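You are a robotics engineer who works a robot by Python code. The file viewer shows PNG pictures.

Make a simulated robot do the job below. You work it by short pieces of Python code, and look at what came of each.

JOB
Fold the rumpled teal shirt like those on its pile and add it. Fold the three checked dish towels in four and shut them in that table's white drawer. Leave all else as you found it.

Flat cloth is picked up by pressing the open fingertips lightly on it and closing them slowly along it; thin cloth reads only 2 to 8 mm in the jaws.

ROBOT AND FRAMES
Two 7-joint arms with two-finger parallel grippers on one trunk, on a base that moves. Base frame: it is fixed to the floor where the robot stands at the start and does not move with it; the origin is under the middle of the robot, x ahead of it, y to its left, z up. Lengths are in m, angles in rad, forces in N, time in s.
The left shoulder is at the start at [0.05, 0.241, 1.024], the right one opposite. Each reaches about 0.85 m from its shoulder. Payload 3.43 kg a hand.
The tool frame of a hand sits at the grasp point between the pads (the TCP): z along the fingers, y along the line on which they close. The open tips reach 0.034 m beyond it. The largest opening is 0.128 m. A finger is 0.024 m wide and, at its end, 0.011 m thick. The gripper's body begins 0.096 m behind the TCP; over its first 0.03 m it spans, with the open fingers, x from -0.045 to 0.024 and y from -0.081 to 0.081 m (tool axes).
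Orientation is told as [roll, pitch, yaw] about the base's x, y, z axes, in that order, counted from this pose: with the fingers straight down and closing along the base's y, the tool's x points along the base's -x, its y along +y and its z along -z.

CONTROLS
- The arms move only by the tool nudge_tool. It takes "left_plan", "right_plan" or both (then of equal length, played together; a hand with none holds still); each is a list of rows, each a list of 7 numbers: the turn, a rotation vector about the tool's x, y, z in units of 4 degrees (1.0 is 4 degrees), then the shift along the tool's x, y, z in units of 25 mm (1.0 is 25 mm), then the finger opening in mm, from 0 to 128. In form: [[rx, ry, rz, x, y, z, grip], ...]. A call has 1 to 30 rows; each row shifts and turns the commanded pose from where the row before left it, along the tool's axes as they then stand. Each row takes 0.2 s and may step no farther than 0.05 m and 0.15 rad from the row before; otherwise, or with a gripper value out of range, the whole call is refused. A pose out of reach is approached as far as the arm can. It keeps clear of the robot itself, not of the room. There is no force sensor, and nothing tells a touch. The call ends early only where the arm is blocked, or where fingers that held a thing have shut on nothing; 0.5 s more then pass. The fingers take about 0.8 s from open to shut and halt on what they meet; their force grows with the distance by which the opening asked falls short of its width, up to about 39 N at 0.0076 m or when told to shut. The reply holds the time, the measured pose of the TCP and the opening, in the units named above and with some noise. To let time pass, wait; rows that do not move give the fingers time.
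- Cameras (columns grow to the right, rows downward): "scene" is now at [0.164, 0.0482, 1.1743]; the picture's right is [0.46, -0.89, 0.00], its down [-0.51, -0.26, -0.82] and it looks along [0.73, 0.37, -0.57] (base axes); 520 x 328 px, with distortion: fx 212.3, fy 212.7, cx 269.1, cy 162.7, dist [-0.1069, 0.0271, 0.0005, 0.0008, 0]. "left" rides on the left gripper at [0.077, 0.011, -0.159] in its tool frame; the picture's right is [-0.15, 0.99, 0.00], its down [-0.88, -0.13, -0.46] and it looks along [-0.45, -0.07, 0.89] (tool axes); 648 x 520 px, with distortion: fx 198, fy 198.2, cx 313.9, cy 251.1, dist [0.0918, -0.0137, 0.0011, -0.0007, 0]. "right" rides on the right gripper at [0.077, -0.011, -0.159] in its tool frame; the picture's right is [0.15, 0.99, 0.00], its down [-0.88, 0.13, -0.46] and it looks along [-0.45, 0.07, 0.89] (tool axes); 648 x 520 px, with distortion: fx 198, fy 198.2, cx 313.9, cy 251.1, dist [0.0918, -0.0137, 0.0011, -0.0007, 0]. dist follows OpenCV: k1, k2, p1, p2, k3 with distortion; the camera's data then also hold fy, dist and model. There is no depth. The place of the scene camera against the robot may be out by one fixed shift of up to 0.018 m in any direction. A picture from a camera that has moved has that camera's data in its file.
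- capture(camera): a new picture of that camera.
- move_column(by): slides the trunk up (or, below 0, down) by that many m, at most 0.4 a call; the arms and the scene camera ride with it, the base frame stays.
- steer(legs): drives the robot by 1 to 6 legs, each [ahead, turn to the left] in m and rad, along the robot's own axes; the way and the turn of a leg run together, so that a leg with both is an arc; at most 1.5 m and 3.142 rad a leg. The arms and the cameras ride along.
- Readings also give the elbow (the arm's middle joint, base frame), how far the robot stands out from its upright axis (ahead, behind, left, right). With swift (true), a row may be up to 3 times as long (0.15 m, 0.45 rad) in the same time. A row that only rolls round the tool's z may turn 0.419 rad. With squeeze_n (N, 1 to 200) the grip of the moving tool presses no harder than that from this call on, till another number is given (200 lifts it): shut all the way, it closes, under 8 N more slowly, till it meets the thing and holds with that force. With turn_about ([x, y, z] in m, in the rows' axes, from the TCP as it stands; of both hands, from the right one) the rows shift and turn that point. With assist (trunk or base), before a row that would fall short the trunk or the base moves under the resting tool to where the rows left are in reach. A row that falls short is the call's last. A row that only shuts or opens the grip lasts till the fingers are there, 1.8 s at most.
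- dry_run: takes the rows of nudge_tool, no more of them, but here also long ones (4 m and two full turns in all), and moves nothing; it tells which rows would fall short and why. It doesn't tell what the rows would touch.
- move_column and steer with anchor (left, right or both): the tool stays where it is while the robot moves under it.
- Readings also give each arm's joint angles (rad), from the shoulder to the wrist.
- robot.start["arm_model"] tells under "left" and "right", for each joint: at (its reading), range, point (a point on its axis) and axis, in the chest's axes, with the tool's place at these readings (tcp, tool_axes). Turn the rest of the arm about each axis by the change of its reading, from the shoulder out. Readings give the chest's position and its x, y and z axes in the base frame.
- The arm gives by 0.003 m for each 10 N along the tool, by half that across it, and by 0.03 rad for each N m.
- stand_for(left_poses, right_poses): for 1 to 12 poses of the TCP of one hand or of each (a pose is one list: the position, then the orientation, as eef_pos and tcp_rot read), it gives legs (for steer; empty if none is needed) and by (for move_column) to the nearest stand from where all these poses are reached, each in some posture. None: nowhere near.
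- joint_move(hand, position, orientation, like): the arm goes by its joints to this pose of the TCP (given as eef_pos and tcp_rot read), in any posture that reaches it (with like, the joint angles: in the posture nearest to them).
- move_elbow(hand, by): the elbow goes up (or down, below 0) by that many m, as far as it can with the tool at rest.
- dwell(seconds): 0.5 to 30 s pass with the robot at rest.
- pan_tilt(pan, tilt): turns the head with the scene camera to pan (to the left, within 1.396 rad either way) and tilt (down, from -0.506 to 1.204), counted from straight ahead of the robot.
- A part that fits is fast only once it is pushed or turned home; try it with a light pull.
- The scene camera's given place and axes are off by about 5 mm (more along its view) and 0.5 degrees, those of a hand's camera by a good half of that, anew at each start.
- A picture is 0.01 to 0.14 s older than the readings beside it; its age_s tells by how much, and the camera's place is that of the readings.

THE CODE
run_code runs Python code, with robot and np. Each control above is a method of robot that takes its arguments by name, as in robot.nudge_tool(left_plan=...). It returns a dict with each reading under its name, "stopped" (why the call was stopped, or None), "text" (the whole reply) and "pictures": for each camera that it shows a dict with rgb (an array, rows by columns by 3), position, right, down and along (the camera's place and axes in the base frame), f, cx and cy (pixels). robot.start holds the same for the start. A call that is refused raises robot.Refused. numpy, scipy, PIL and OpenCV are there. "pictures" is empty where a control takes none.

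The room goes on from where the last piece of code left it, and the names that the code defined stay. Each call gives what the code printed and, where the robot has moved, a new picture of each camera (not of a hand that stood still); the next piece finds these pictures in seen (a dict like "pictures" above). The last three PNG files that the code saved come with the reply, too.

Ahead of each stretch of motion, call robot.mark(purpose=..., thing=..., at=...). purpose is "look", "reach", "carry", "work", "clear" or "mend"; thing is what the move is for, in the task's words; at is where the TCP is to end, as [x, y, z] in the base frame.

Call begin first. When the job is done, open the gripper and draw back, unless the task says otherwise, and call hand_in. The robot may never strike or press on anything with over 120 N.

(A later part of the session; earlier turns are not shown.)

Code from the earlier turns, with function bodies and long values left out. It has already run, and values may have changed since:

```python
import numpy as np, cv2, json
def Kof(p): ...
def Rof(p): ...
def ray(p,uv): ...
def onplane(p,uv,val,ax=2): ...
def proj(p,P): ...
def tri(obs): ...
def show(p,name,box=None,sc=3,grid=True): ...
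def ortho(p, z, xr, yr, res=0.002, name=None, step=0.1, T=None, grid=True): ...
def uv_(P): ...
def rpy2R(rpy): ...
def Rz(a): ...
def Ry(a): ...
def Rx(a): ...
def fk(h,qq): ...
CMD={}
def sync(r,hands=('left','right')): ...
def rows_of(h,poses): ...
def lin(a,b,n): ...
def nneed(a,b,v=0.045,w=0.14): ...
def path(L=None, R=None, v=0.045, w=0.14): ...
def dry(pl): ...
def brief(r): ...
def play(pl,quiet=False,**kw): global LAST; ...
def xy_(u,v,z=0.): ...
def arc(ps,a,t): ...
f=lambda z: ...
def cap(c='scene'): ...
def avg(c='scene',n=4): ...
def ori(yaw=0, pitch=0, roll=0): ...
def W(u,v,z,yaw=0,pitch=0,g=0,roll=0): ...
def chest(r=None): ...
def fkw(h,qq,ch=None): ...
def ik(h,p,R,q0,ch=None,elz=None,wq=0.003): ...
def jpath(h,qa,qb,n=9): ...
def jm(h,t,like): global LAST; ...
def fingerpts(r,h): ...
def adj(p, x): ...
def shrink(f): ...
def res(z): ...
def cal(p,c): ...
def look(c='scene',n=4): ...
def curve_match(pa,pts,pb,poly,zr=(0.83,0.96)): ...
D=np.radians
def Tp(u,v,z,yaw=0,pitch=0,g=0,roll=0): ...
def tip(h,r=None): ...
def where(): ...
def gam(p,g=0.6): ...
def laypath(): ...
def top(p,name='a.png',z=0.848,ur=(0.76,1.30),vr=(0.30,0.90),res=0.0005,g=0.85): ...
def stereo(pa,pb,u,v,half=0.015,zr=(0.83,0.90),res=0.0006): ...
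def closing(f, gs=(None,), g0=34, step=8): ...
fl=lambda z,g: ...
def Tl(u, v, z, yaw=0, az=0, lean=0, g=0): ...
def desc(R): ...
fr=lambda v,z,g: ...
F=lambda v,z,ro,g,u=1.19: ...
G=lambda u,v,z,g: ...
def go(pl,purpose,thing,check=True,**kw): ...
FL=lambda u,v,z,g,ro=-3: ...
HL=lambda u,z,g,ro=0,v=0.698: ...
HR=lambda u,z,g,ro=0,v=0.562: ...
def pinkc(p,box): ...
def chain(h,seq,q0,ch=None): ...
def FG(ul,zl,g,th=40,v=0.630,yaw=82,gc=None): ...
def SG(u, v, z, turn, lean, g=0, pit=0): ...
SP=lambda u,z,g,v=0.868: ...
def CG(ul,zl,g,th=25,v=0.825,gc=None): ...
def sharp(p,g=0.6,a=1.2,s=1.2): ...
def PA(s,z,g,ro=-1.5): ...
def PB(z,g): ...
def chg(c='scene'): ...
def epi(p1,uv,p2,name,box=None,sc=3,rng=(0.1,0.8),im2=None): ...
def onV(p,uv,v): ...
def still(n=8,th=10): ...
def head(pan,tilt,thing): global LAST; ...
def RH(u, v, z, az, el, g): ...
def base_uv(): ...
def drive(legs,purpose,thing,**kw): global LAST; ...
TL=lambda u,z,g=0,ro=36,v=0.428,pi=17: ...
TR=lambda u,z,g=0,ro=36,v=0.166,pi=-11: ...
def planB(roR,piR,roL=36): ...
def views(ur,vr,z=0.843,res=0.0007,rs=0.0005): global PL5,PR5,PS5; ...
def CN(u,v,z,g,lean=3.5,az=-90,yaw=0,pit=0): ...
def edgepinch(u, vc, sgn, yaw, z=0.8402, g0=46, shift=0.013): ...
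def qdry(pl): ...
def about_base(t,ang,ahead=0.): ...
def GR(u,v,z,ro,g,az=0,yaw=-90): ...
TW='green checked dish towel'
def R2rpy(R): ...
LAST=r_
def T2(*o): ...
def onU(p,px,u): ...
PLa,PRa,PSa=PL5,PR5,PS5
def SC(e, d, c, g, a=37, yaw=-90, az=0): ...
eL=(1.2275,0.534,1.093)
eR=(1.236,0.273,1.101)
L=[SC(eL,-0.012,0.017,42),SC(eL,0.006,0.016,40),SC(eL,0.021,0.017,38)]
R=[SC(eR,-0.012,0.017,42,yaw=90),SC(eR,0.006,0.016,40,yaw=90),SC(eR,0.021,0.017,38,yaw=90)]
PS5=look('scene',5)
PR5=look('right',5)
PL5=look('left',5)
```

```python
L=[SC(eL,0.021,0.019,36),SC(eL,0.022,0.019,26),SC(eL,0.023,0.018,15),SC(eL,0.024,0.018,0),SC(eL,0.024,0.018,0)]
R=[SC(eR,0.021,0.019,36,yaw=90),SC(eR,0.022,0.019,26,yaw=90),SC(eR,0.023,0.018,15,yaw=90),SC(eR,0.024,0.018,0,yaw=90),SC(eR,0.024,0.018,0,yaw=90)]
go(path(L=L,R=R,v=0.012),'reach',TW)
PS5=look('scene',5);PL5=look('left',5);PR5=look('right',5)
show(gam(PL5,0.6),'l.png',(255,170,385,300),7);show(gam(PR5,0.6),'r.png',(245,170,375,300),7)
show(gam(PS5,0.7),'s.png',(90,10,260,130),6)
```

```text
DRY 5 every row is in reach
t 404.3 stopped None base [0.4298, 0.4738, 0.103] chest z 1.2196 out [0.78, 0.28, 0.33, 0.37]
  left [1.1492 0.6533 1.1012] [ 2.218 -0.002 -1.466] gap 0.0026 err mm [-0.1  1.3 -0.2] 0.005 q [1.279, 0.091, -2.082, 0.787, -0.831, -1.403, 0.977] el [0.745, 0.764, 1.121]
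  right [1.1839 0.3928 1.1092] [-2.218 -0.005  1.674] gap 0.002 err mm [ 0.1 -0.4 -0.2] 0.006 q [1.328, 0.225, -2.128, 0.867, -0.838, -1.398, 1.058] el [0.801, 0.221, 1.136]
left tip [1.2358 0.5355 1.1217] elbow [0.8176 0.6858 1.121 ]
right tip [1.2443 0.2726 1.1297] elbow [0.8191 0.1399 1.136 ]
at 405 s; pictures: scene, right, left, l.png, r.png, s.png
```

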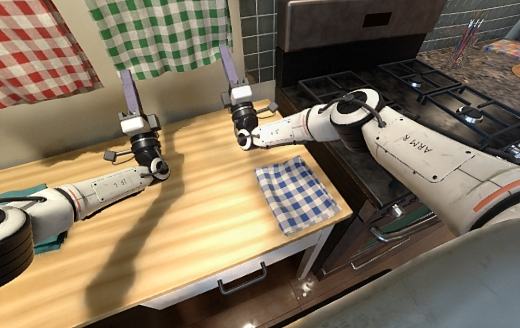

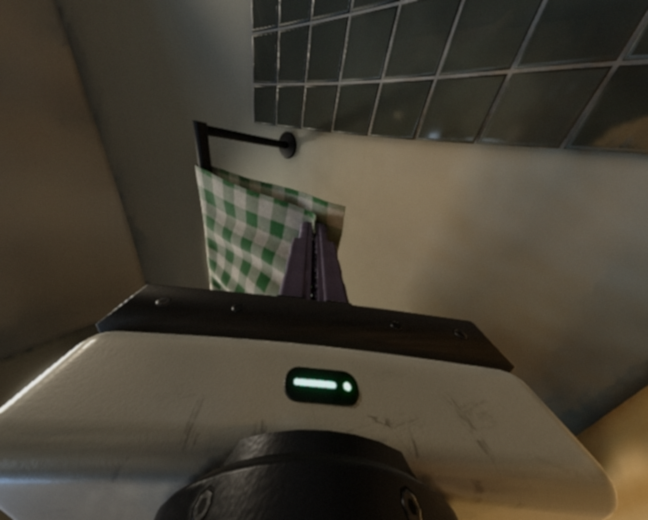

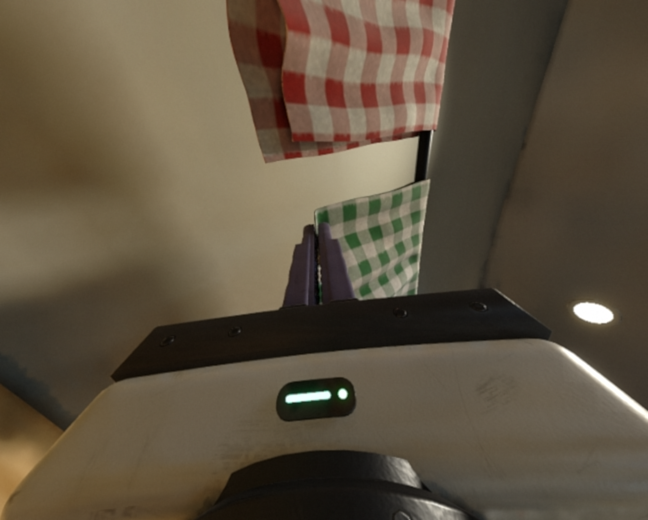

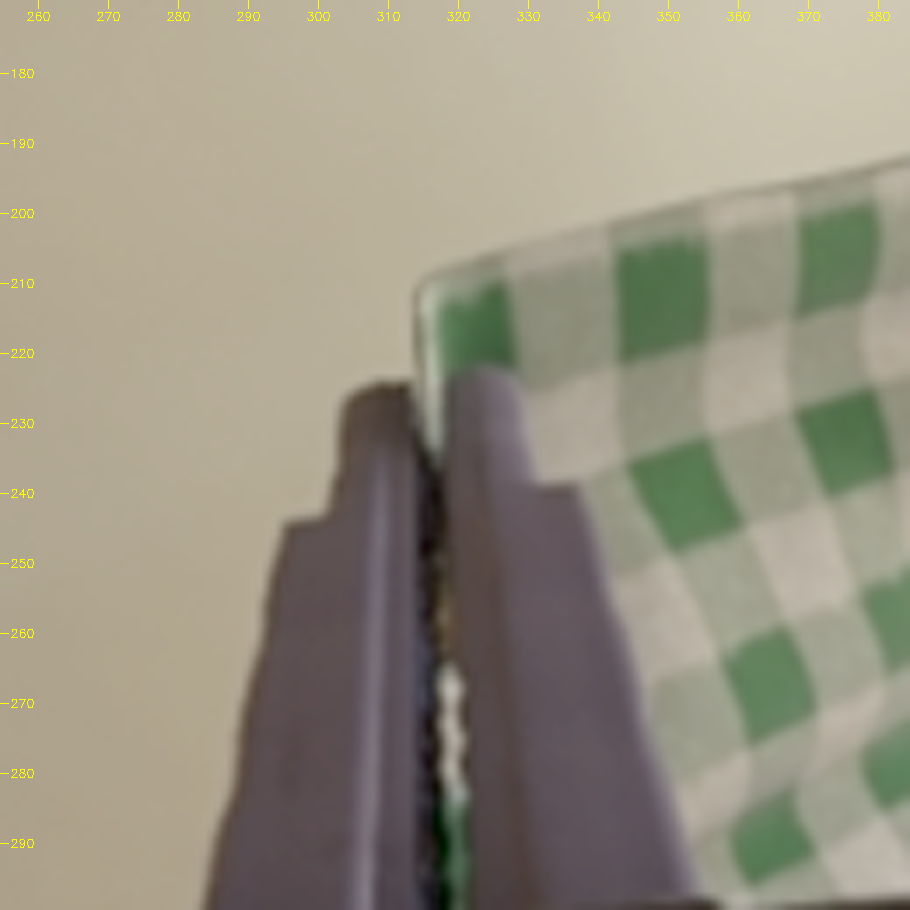

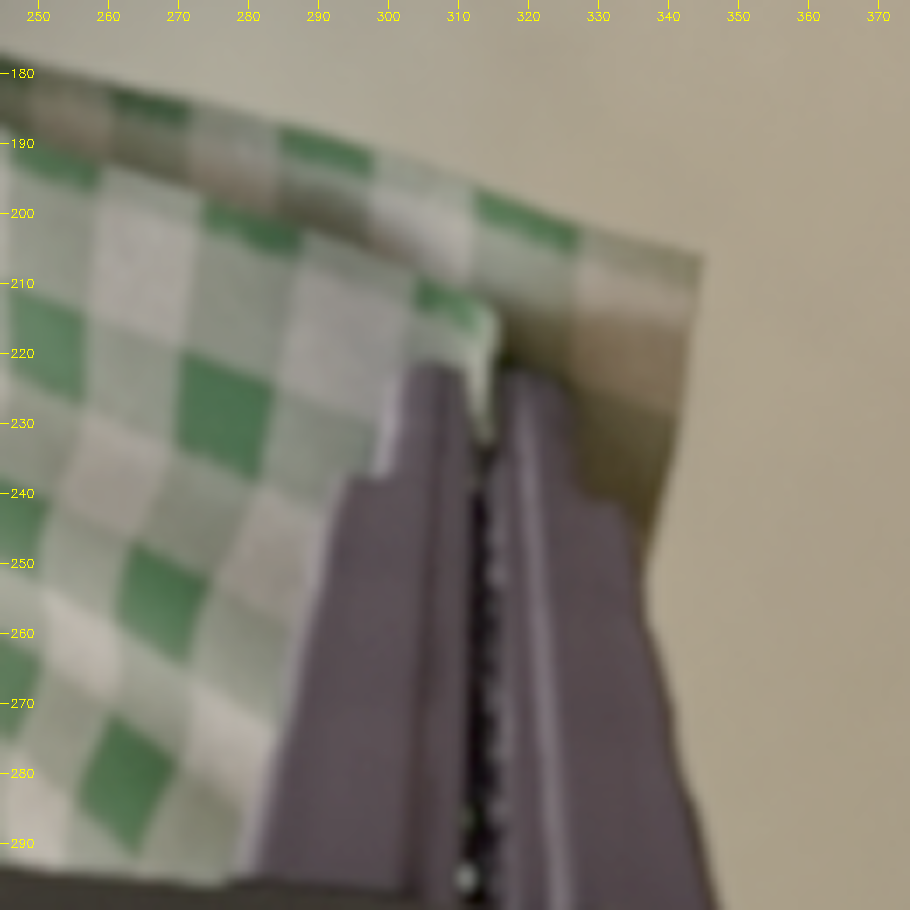

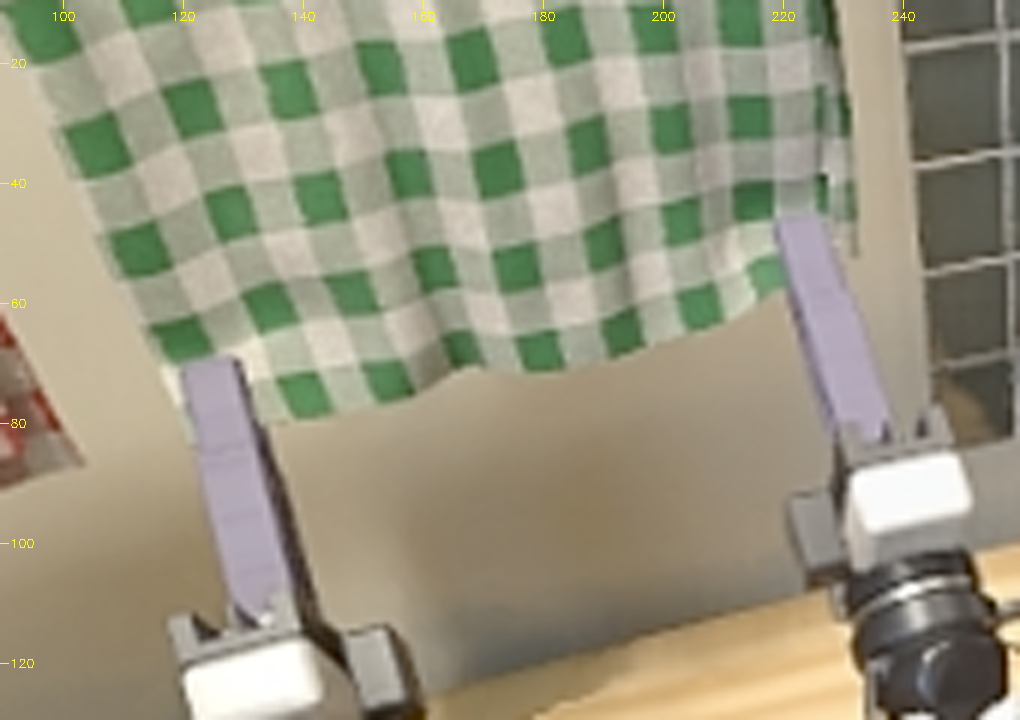

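```python
W=[(1.19,1.14,120,0.536,0.272),(1.10,1.20,100,0.540,0.270),(1.0,1.28,76,0.545,0.268),(0.92,1.32,58,0.552,0.272),(0.865,1.325,48,0.575,0.292)]
L=[GR(u,vl,z,ro,0) for u,z,ro,vl,vr in W];R=[GR(u,vr,z+0.003,ro,0,0,90) for u,z,ro,vl,vr in W]
pl=path(L=L,R=R,v=[0.02,0.03,0.03,0.025,0.02],w=0.12)
go(pl,'carry',TW)
still()
PS5=look('scene',3);PL5=look('left',3);PR5=look('right',3)
```

```text
DRY 19 every row is in reach
t 409.0 stopped None base [0.4298, 0.4737, 0.103] chest z 1.2185 out [0.4, 0.28, 0.49, 0.49]
  left [0.7771 0.657  1.3475] [ 0.836 -0.003 -1.47 ] gap 0.002 err mm [-1.   1.  -0.3] 0.004 q [2.477, 0.716, -1.335, 2.117, 1.765, -1.778, -0.143] el [0.582, 0.926, 1.415]
  right [0.8061 0.3739 1.3515] [-0.834 -0.007  1.67 ] gap 0.002 err mm [-0.3 -0.5  0.7] 0.008 q [2.545, 0.721, -1.405, 2.101, 1.796, -1.735, -0.157] el [0.657, 0.068, 1.424]
left tip [0.864  0.5761 1.3247] elbow [0.6715 0.8633 1.415 ]
right tip [0.8646 0.2917 1.3287] elbow [0.6605 0.0021 1.424 ]
still after 7 2.0
at 415 s; pictures: scene, right, left
```

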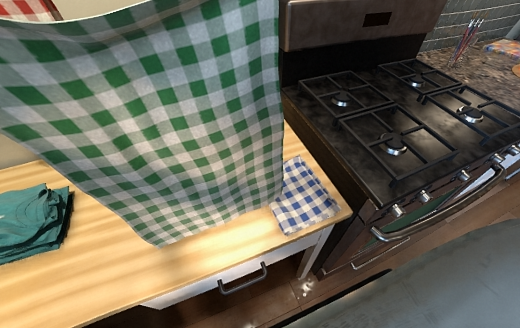

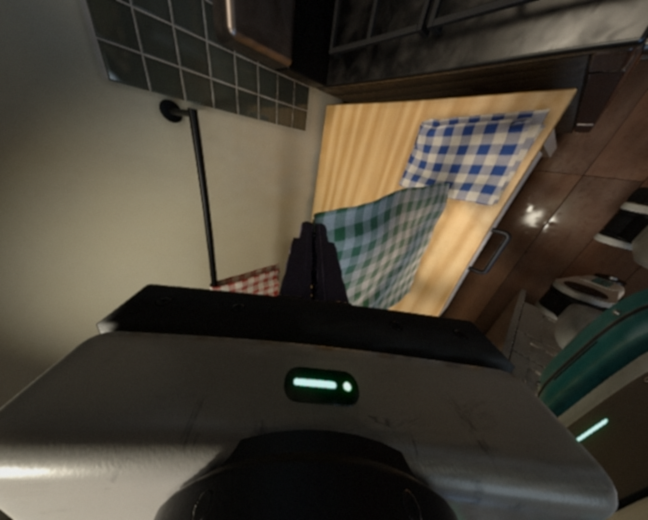

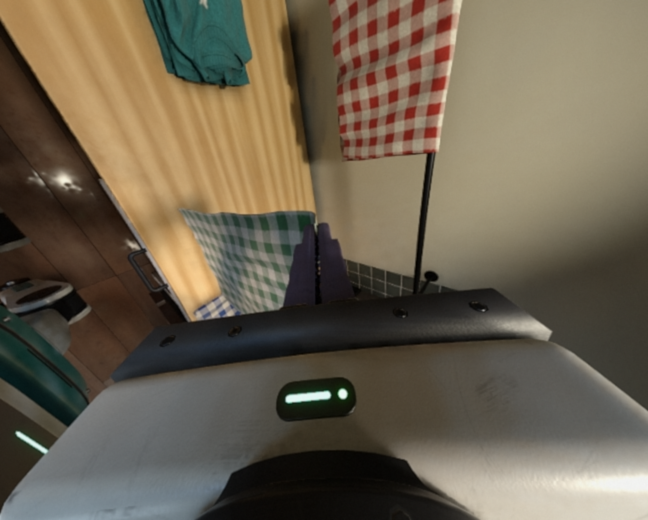

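```python
show(gam(PL5,0.6),'l.png',(165,180,345,330),5);show(gam(PR5,0.6),'r.png',(300,165,480,315),5)
show(gam(PS5,0.7),'s.png',(120,150,320,270),5)
T2((PL5,(180,208)),(PS5,(158,246)));T2((PR5,(450,183)),(PS5,(281,198)))
```

```text
[0.8647 0.5693 0.8736] [array([-2.3, -0.4]), array([ 0.5, -2. ])]
[0.8921 0.248  0.8352] [array([ 1.6, -0.6]), array([-1. , -0.6])]
at 415 s; pictures: l.png, r.png, s.png
```

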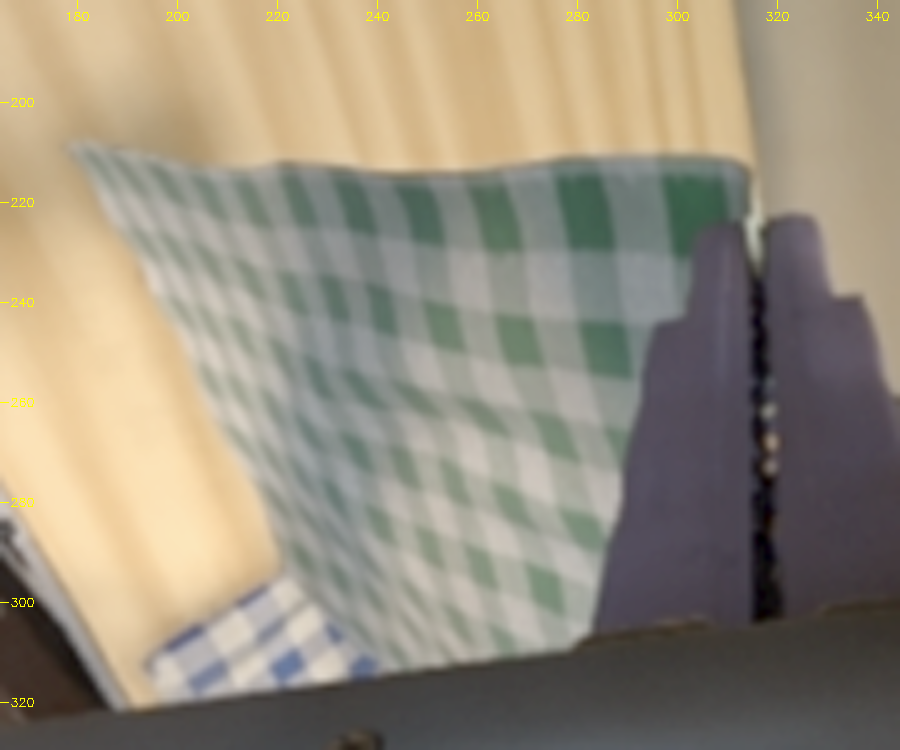

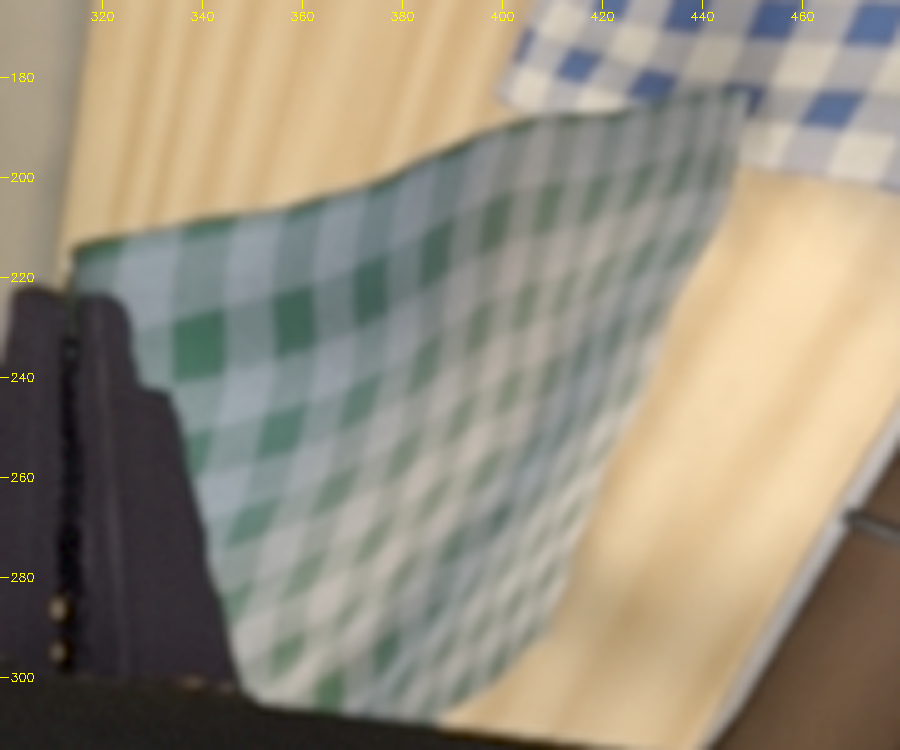

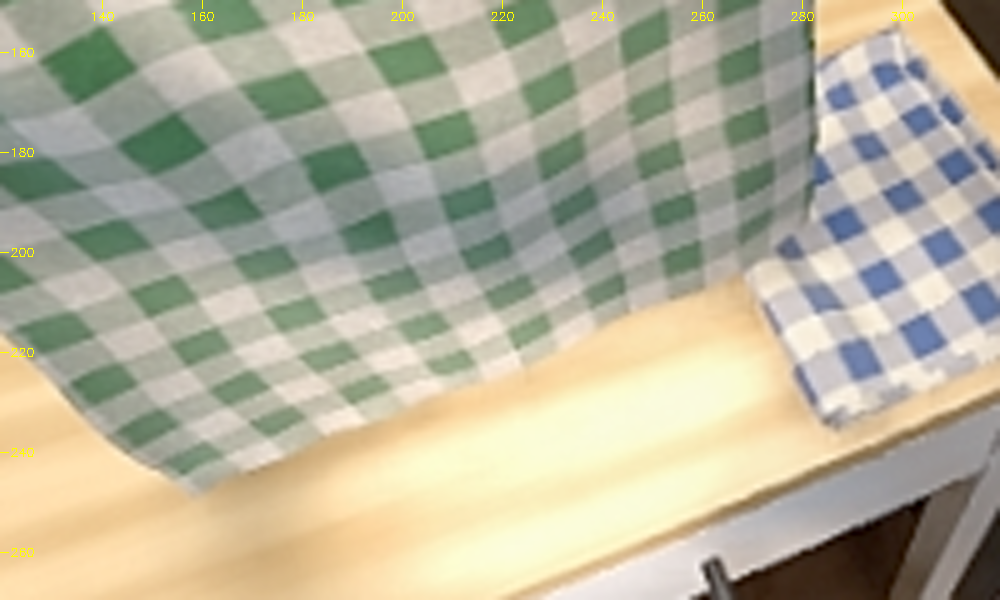

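```python
for u in (0.85,0.865,0.88,0.895): print(u,onU(PL5,(178.5,208.5),u),onU(PS5,(159,248),u),'|',onU(PR5,(449,183),u),onU(PS5,(281,193),u))
show(sharp(PR5,0.6,1.0),'r.png',(380,175,460,235),12)
show(sharp(PL5,0.6,1.0),'l.png',(170,195,260,250),11)
for x,y in [(334.5,226),(354.5,222.5),(370.5,218),(384,211),(395,205)]: print(onU(PR5,(x,y),0.868))
```

```text
0.85 [0.85   0.5767 0.9397] [0.85   0.5655 0.883 ] | [0.85   0.2399 1.0112] [0.85   0.2681 0.9313]
0.865 [0.865  0.5671 0.8753] [0.865  0.5766 0.8533] | [0.865  0.2432 0.9548] [0.865  0.2602 0.9047]
0.88 [0.88   0.5575 0.8108] [0.88   0.5876 0.8236] | [0.88   0.2466 0.8984] [0.88   0.2522 0.8782]
0.895 [0.895  0.5479 0.7464] [0.895  0.5986 0.794 ] | [0.895  0.25   0.8419] [0.895  0.2443 0.8516]
[0.868  0.2887 1.29  ]
[0.868  0.2896 1.2511]
[0.868  0.2878 1.215 ]
[0.868  0.2808 1.1828]
[0.868  0.2741 1.1541]
at 415 s; pictures: r.png, l.png
```

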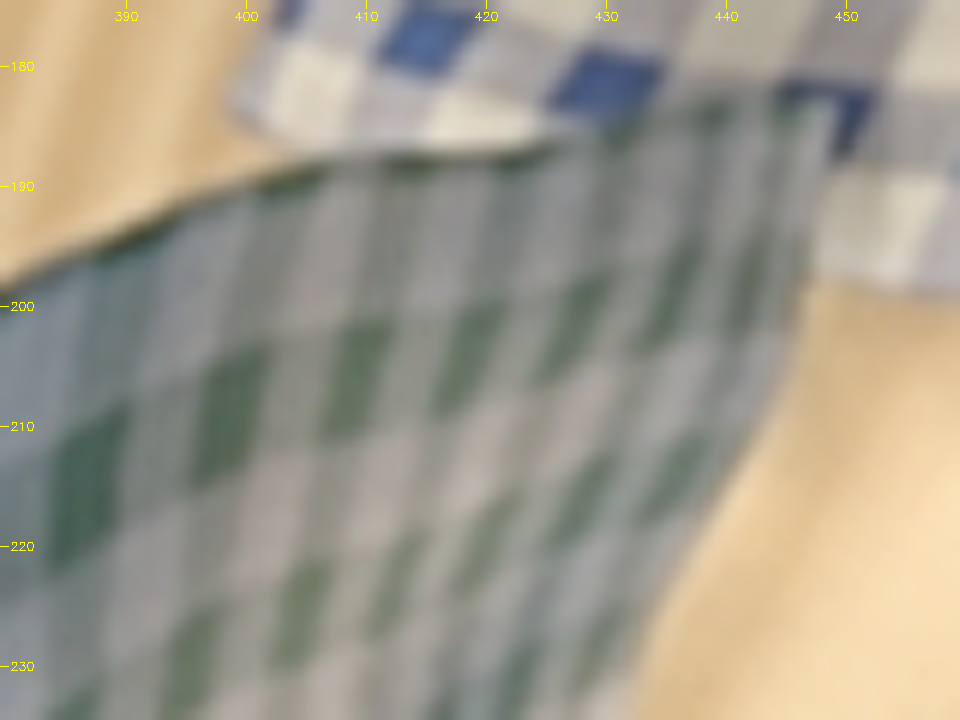

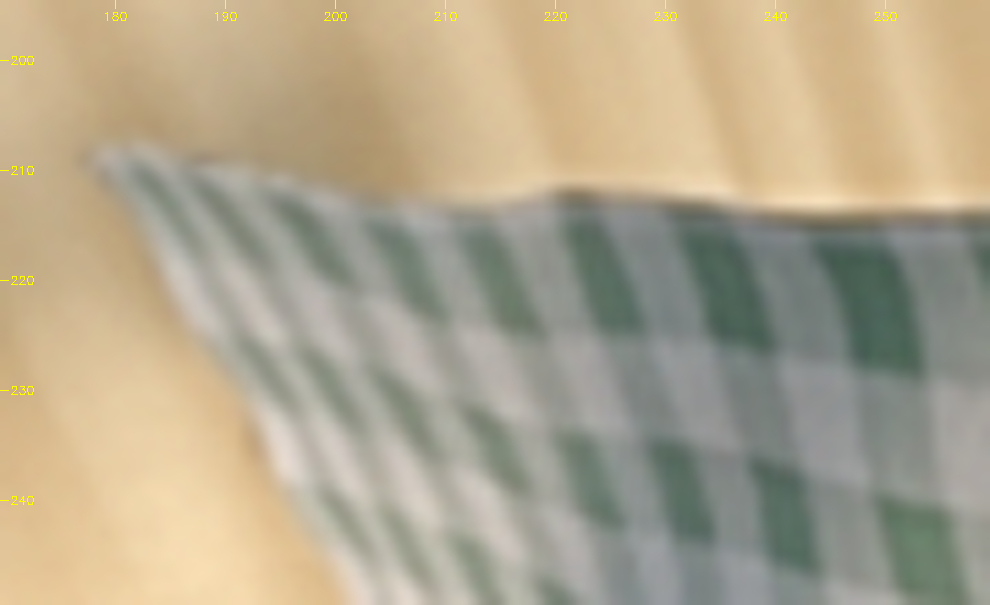

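```python
def both(W,az=0):
    return [GR(u,vl,z+dz,ro,g,az) for u,z,ro,vl,vr,dz,g in W],[GR(u,vr,z,ro,g,az,90) for u,z,ro,vl,vr,dz,g in W]
A=[(0.853,1.315,45,0.628,0.343,0.004,0),(0.858,1.278,43,0.629,0.344,0.004,0),(0.98,1.156,38,0.622,0.336,0.002,0),(1.103,1.033,34,0.615,0.328,0,0)]
B=[(1.03,1.02,32,0.612,0.325,0,0),(0.94,0.968,30,0.61,0.323,0,0),(0.875,0.90,30,0.608,0.321,0,0),(0.848,0.858,30,0.608,0.321,0,0),(0.815,0.868,28,0.608,0.321,0,25)]
L,R=both(A+B)
print(qdry(path(L=L,R=R,v=0.05)))
chain('left',[(str(i),t) for i,t in enumerate(L)],LAST['left_joint angles']);
```

```text
left hand would fall short: row 20 (row 20: joint 4 at its end (1 is at the shoulder); short by 0.02 m and 0.017 rad; the last pose is in reach with the trunk moved by -0.3 m; with assist the robot looks for a place from which the rows are in reach)
right hand would fall short: row 1, 2 (row 1: the arm would meet the robot's body; short by 0.012 m and 0.017 rad; another posture of the arm reaches the last pose; with assist the robot looks for a place from which the rows are in reach)
0      [-90.   0.  45.] [ 2.47  0.88 -1.31  2.15  1.83 -1.82 -0.27] 0.0 wrist [0.662 0.628 1.51 ] elbow [0.651 0.902 1.387] d 0.326
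1      [-90.  -0.  43.] [ 2.41  0.92 -1.34  2.23  1.8  -1.77 -0.23] 0.0 wrist [0.674 0.629 1.479] elbow [0.655 0.909 1.373] d 0.305
2      [-90.  -0.  38.] [ 2.08  0.88 -1.6   2.12  1.41 -1.5  -0.32] 0.0 wrist [0.814 0.622 1.371] elbow [0.71  0.9   1.322] d 0.332
3      [-90.  -0.  34.] [ 1.79  0.68 -1.75  1.69  1.21 -1.21 -0.47] 0.0 wrist [0.952 0.615 1.257] elbow [0.771 0.855 1.27 ] d 0.434
4      [-90.  -0.  32.] [ 1.81  0.78 -1.76  1.97  1.19 -1.29 -0.31] 0.0 wrist [0.887 0.612 1.249] elbow [0.751 0.879 1.27 ] d 0.37
5      [-90.  -0.  30.] [ 1.74  0.87 -1.82  2.29  1.04 -1.35 -0.07] 0.0 wrist [0.805 0.61  1.202] elbow [0.736 0.899 1.249] d 0.289
6      [-90.  -0.  30.] [ 1.55  0.87 -1.94  2.46  0.73 -1.4   0.16] 0.0 wrist [0.74  0.608 1.134] elbow [0.737 0.9   1.207] d 0.242
7      [-90.  -0.  30.] [ 1.42  0.85 -2.03  2.48  0.53 -1.42  0.25] 0.0 wrist [0.713 0.608 1.092] elbow [0.738 0.895 1.178] d 0.237
8      [-90.  -0.  28.] [ 1.44  0.8  -2.01  2.49  0.63 -1.47  0.28] 0.0196 wrist [0.708 0.597 1.101] elbow [0.748 0.885 1.179] d 0.232
at 415 s; pictures: scene
```

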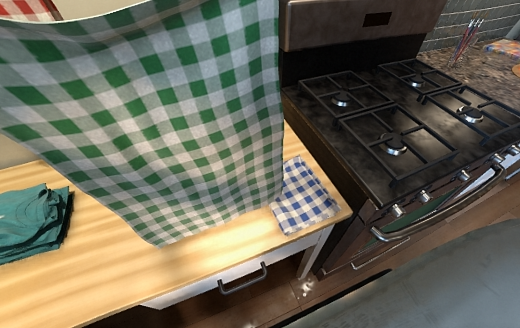

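```python
A=[(0.862,1.32,36,0.602,0.318,0.001,0),(0.858,1.305,31,0.628,0.343,0.004,0),(0.86,1.278,31,0.629,0.344,0.004,0),(0.98,1.158,31,0.622,0.336,0.002,0),(1.103,1.035,31,0.615,0.328,0,0)]
B=[(1.03,1.02,30,0.612,0.325,0,0),(0.94,0.968,29,0.61,0.323,0,0),(0.875,0.90,28,0.608,0.321,0,0),(0.851,0.858,27,0.608,0.321,0,0),(0.828,0.872,20,0.608,0.321,0,50)]
L,R=both(A+B)
print(qdry(path(L=L,R=R,v=0.05)))
L,R=both(A)
go(path(L=L,R=R,v=[0.01,0.008,0.008,0.022,0.022],w=0.07),'work',TW)
views((0.74,1.16),(0.24,0.70),z=0.841)
```

```text
every row is in reach
DRY 27 every row is in reach
t 421.0 stopped None base [0.4298, 0.4738, 0.103] chest z 1.2194 out [0.64, 0.28, 0.48, 0.42]
  left [1.0186 0.7213 1.0639] [ 0.546  0.002 -1.471] gap 0.002 err mm [-0.1  1.  -0.2] 0.005 q [1.806, 0.66, -1.752, 1.635, 1.288, -1.225, -0.525] el [0.685, 0.922, 1.276]
  right [1.0468 0.4354 1.0648] [-0.541 -0.007  1.668] gap 0.002 err mm [-0.5  0.7  0.7] 0.008 q [1.861, 0.447, -1.826, 1.559, 1.335, -1.21, -0.38] el [0.79, 0.156, 1.297]
left tip [1.1032 0.6161 1.0348] elbow [0.7736 0.849  1.276 ]
right tip [1.1025 0.3289 1.0357] elbow [0.8016 0.0764 1.297 ]
at 421 s; pictures: scene, right, left, t.png, a.png
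```

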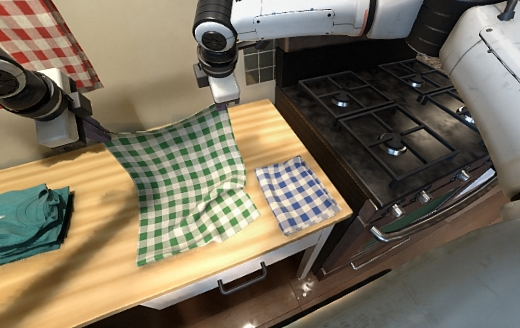

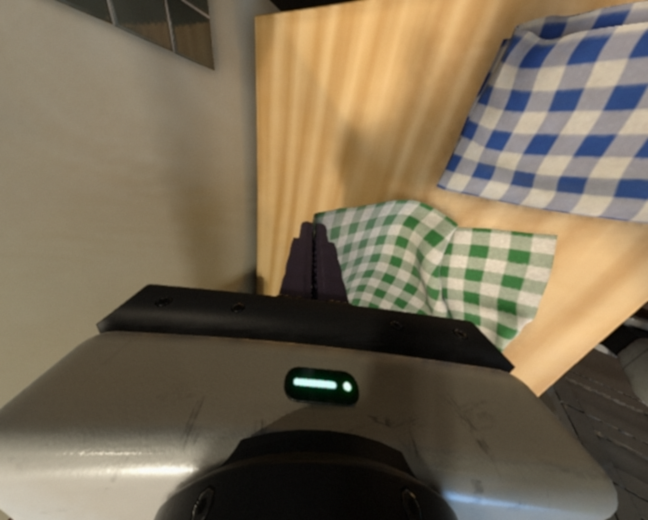

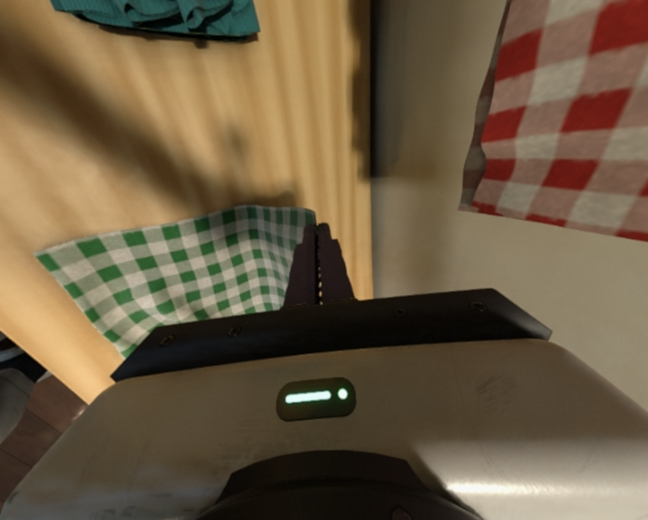

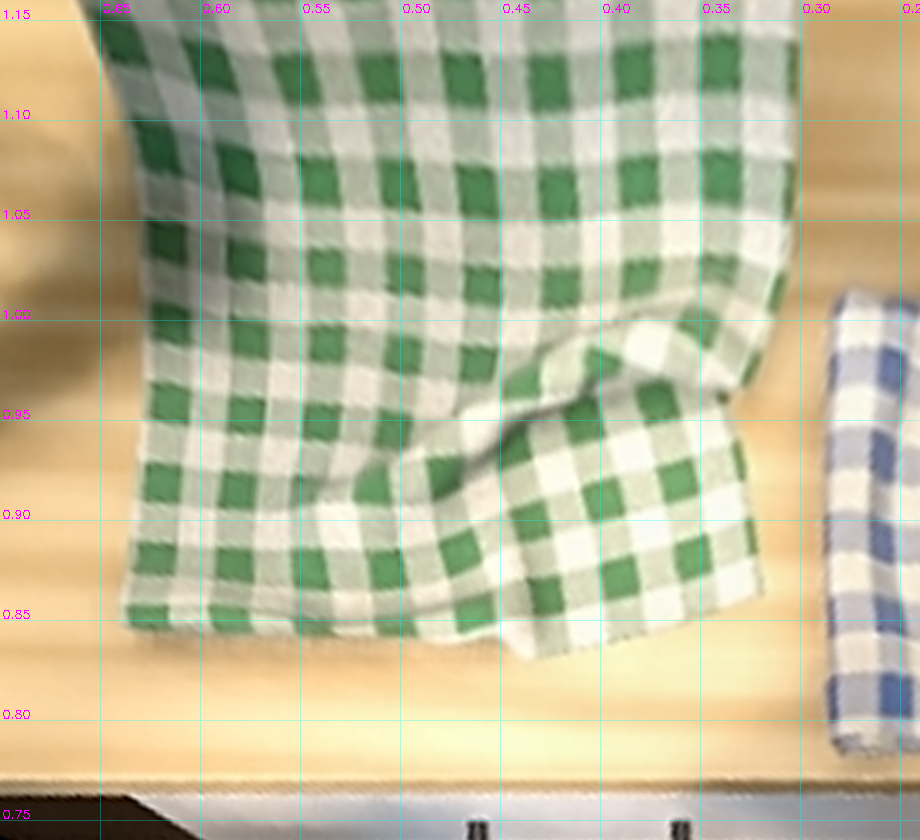

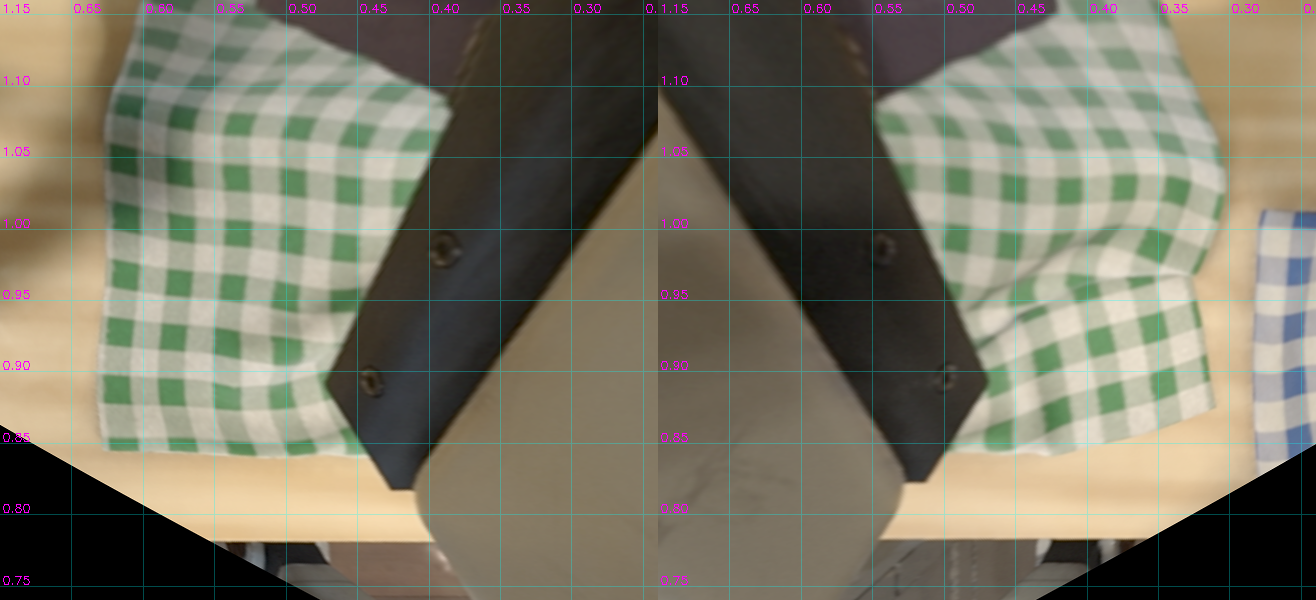

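```python
U=[(1.0,1.15,28,0.621,0.335,0.002,0),(0.87,1.28,22,0.627,0.342,0.004,0),(0.825,1.325,17,0.628,0.343,0.004,0),(0.80,1.33,14,0.628,0.343,0.004,0)]
A=[(0.805,1.30,15,0.628,0.343,0.004,0),(0.83,1.278,17,0.628,0.343,0.004,0),(0.87,1.255,20,0.628,0.343,0.004,0),(0.93,1.21,24,0.626,0.34,0.003,0),(1.03,1.13,28,0.621,0.335,0.002,0),(1.135,1.035,31,0.615,0.328,0,0)]
L,R=both(U+A);print(qdry(path(L=L,R=R,v=0.05)))
L,R=both(U)
go(path(L=L,R=R,v=[0.035,0.035,0.018,0.008],w=0.07),'mend',TW)
still()
PS5=look('scene',3);PL5=look('left',3);PR5=look('right',3)
show(gam(PS5,0.7),'s.png',(120,150,340,310),5)
```

```text
every row is in reach
DRY 18 every row is in reach
t 425.6 stopped None base [0.4298, 0.4737, 0.103] chest z 1.2198 out [0.36, 0.28, 0.5, 0.42]
  left [0.7246 0.7047 1.3667] [ 0.246 -0.003 -1.473] gap 0.002 err mm [-0.5  0.8 -0.3] 0.004 q [2.601, 0.728, -1.529, 1.698, 2.278, -2.009, -0.424] el [0.558, 0.926, 1.43]
  right [0.7538 0.42   1.3643] [-0.246 -0.004  1.674] gap 0.002 err mm [ 0.2 -0.3  1.3] 0.005 q [2.541, 0.445, -1.454, 1.6, 2.279, -1.927, -0.239] el [0.675, 0.145, 1.459]
left tip [0.7996 0.6287 1.3337] elbow [0.6477 0.8657 1.43  ]
right tip [0.8002 0.3428 1.3313] elbow [0.6861 0.0769 1.459 ]
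still after 2 2.2
at 427 s; pictures: scene, right, left, s.png
```

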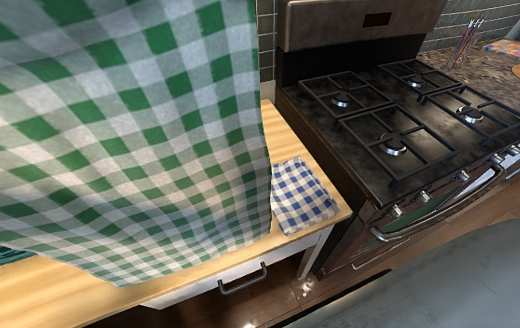

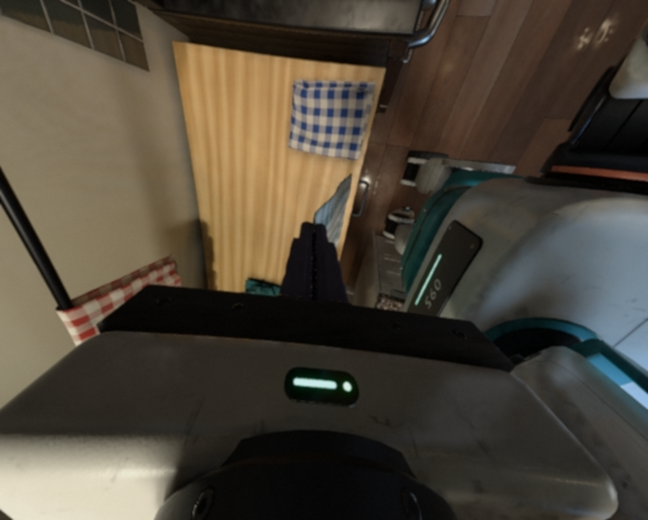

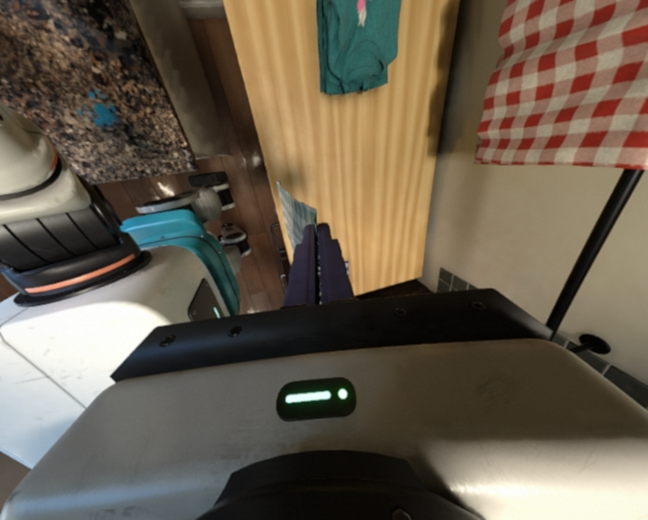

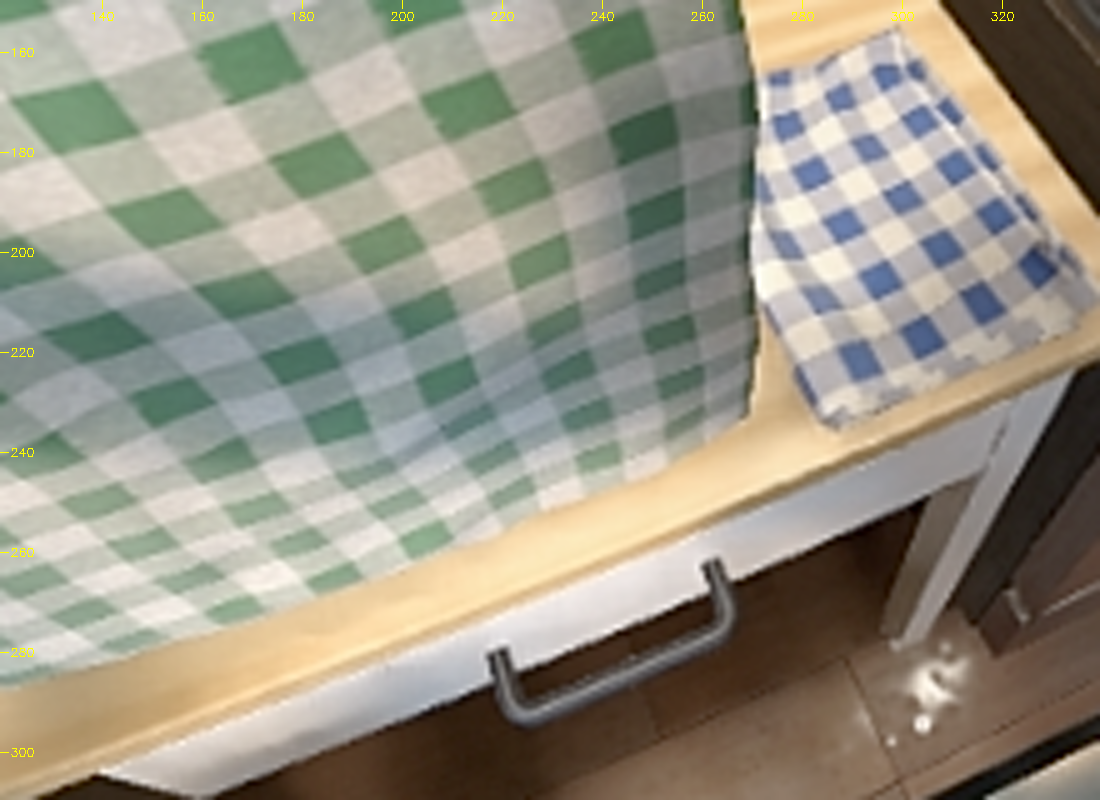

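```python
PS5=look('scene',6);PL5=look('left',6);PR5=look('right',6)
show(sharp(PS5,0.7,1.0),'s.png',(70,230,220,300),8)
show(sharp(PL5,0.6,1.0),'l.png',(265,170,335,260),10)
show(sharp(PR5,0.6,1.0),'r.png',(300,165,370,255),10)
```

```text
at 427 s; pictures: s.png, l.png, r.png
```

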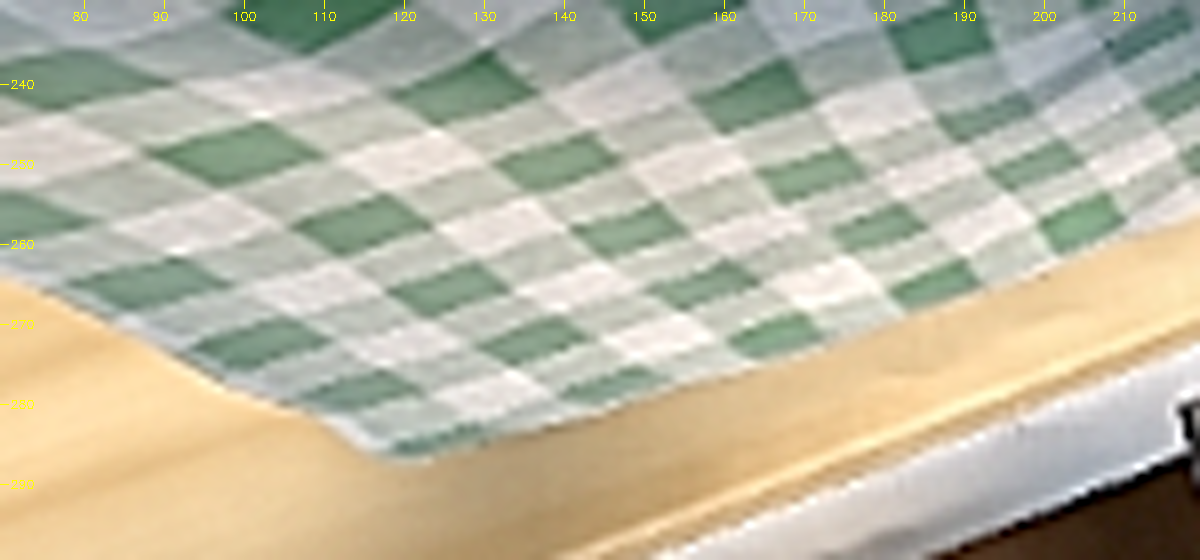

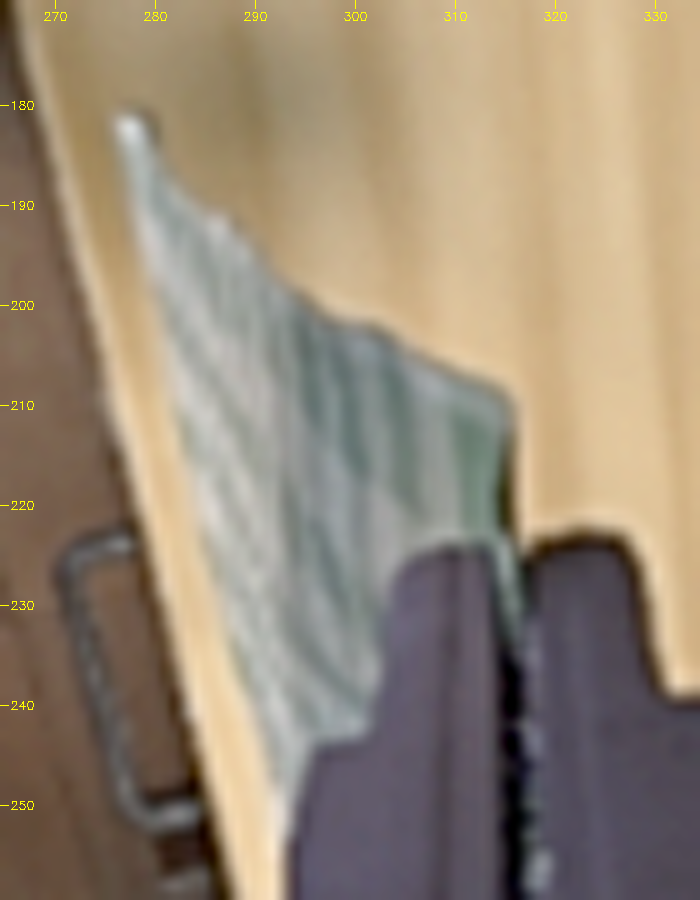

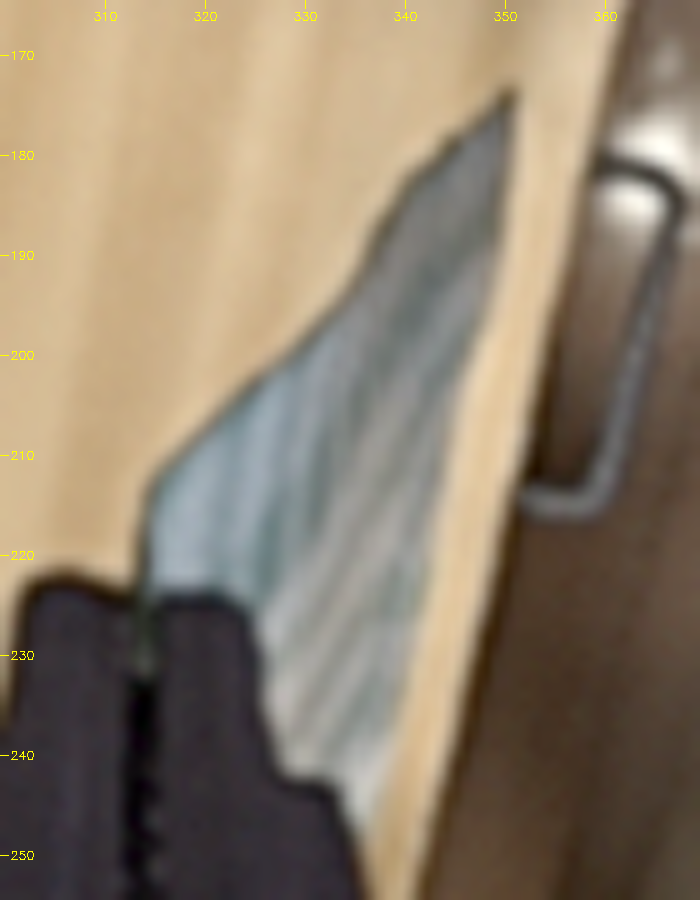

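```python
for u,ro in ((0.775,14),(0.76,14),(0.75,14),(0.76,10),(0.75,8),(0.76,18)):
    L,R=both([(u+0.01,1.31,ro,0.628,0.343,0.004,0),(u,1.29,ro,0.628,0.343,0.004,0),(u,1.255,ro,0.628,0.343,0.004,0),(0.85,1.24,18,0.628,0.343,0.004,0)])
    print(u,ro,qdry(path(L=L,R=R,v=0.05))[:330])
for z in (0.88,0.895): print(z,uv_(onplane(PL5,(277,181),z)).round(3),uv_(onplane(PR5,(351,174),z)).round(3),uv_(onplane(PR5,(345,206),z)).round(3),uv_(onplane(PL5,(284,215),z)).round(3))
```

```text
0.775 14 right hand would fall short: row 2 (row 2: the arm would meet the robot's body; short by 0.015 m and 0.0 rad; another posture of the arm reaches the last pose; with assist the robot looks for a place from which the rows are in reach)
0.76 14 right hand would fall short: row 1, 2 (row 1: the arm would meet the robot's body; short by 0.018 m and 0.0 rad; another posture of the arm reaches the last pose; with assist the robot looks for a place from which the rows are in reach)
0.75 14 right hand would fall short: row 1, 2 (row 1: the arm would meet the robot's body; short by 0.029 m and 0.0 rad; another posture of the arm reaches the last pose; with assist the robot looks for a place from which the rows are in reach)
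0.76 10 right hand would fall short: row 1, 2 (row 1: the arm would meet the robot's body; short by 0.007 m and 0.017 rad; another posture of the arm reaches the last pose; with assist the robot looks for a place from which the rows are in reach)
0.75 8 right hand would fall short: row 1, 2 (row 1: the arm would meet the robot's body; short by 0.017 m and 0.035 rad; another posture of the arm reaches the last pose; with assist the robot looks for a place from which the rows are in reach)
0.76 18 right hand would fall short: row 1, 2 (row 1: the arm would meet the robot's body; short by 0.025 m and 0.052 rad; another posture of the arm reaches the last pose; with assist the robot looks for a place from which the rows are in reach)
0.88 [[0.798 0.634 0.88 ]] [[0.801 0.317 0.88 ]] [[0.797 0.411 0.88 ]] [[0.795 0.53  0.88 ]]
0.895 [[0.797 0.636 0.895]] [[0.8   0.316 0.895]] [[0.796 0.408 0.895]] [[0.795 0.534 0.895]]
at 427 s; pictures: scene
```

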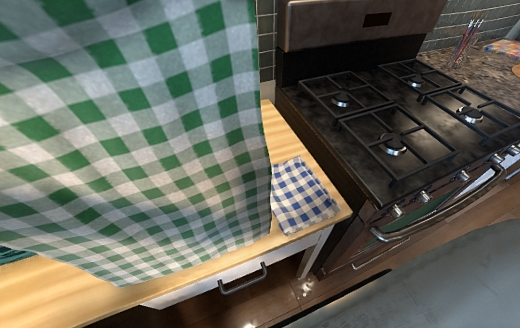

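```python
A=[(0.797,1.308,14,0.622,0.337,0.003,0),(0.84,1.278,17,0.621,0.336,0.003,0),(0.882,1.25,20,0.621,0.336,0.003,0),(0.942,1.205,24,0.62,0.334,0.002,0),(1.032,1.125,28,0.618,0.332,0.001,0),(1.125,1.04,31,0.616,0.329,0,0)]
L,R=both(A)
go(path(L=L,R=R,v=[0.012,0.018,0.018,0.02,0.025,0.025],w=0.07),'work',TW)
views((0.74,1.16),(0.24,0.70),z=0.841)
```

```text
DRY 23 every row is in reach
t 432.1 stopped None base [0.4298, 0.4738, 0.103] chest z 1.2194 out [0.66, 0.28, 0.47, 0.41]
  left [1.04   0.7245 1.0691] [ 0.541 -0.003 -1.469] gap 0.002 err mm [-0.5  1.  -0. ] 0.003 q [1.887, 0.599, -1.871, 1.524, 1.391, -1.138, -0.578] el [0.691, 0.907, 1.297]
  right [1.0688 0.439  1.0701] [-0.534 -0.004  1.67 ] gap 0.002 err mm [-0.3  1.1  1. ] 0.008 q [1.89, 0.391, -1.876, 1.435, 1.414, -1.164, -0.459] el [0.792, 0.172, 1.306]
left tip [1.1246 0.617  1.04  ] elbow [0.7781 0.8335 1.297 ]
right tip [1.1246 0.3302 1.0408] elbow [0.8052 0.0921 1.306 ]
at 433 s; pictures: scene, right, left, t.png, a.png
```

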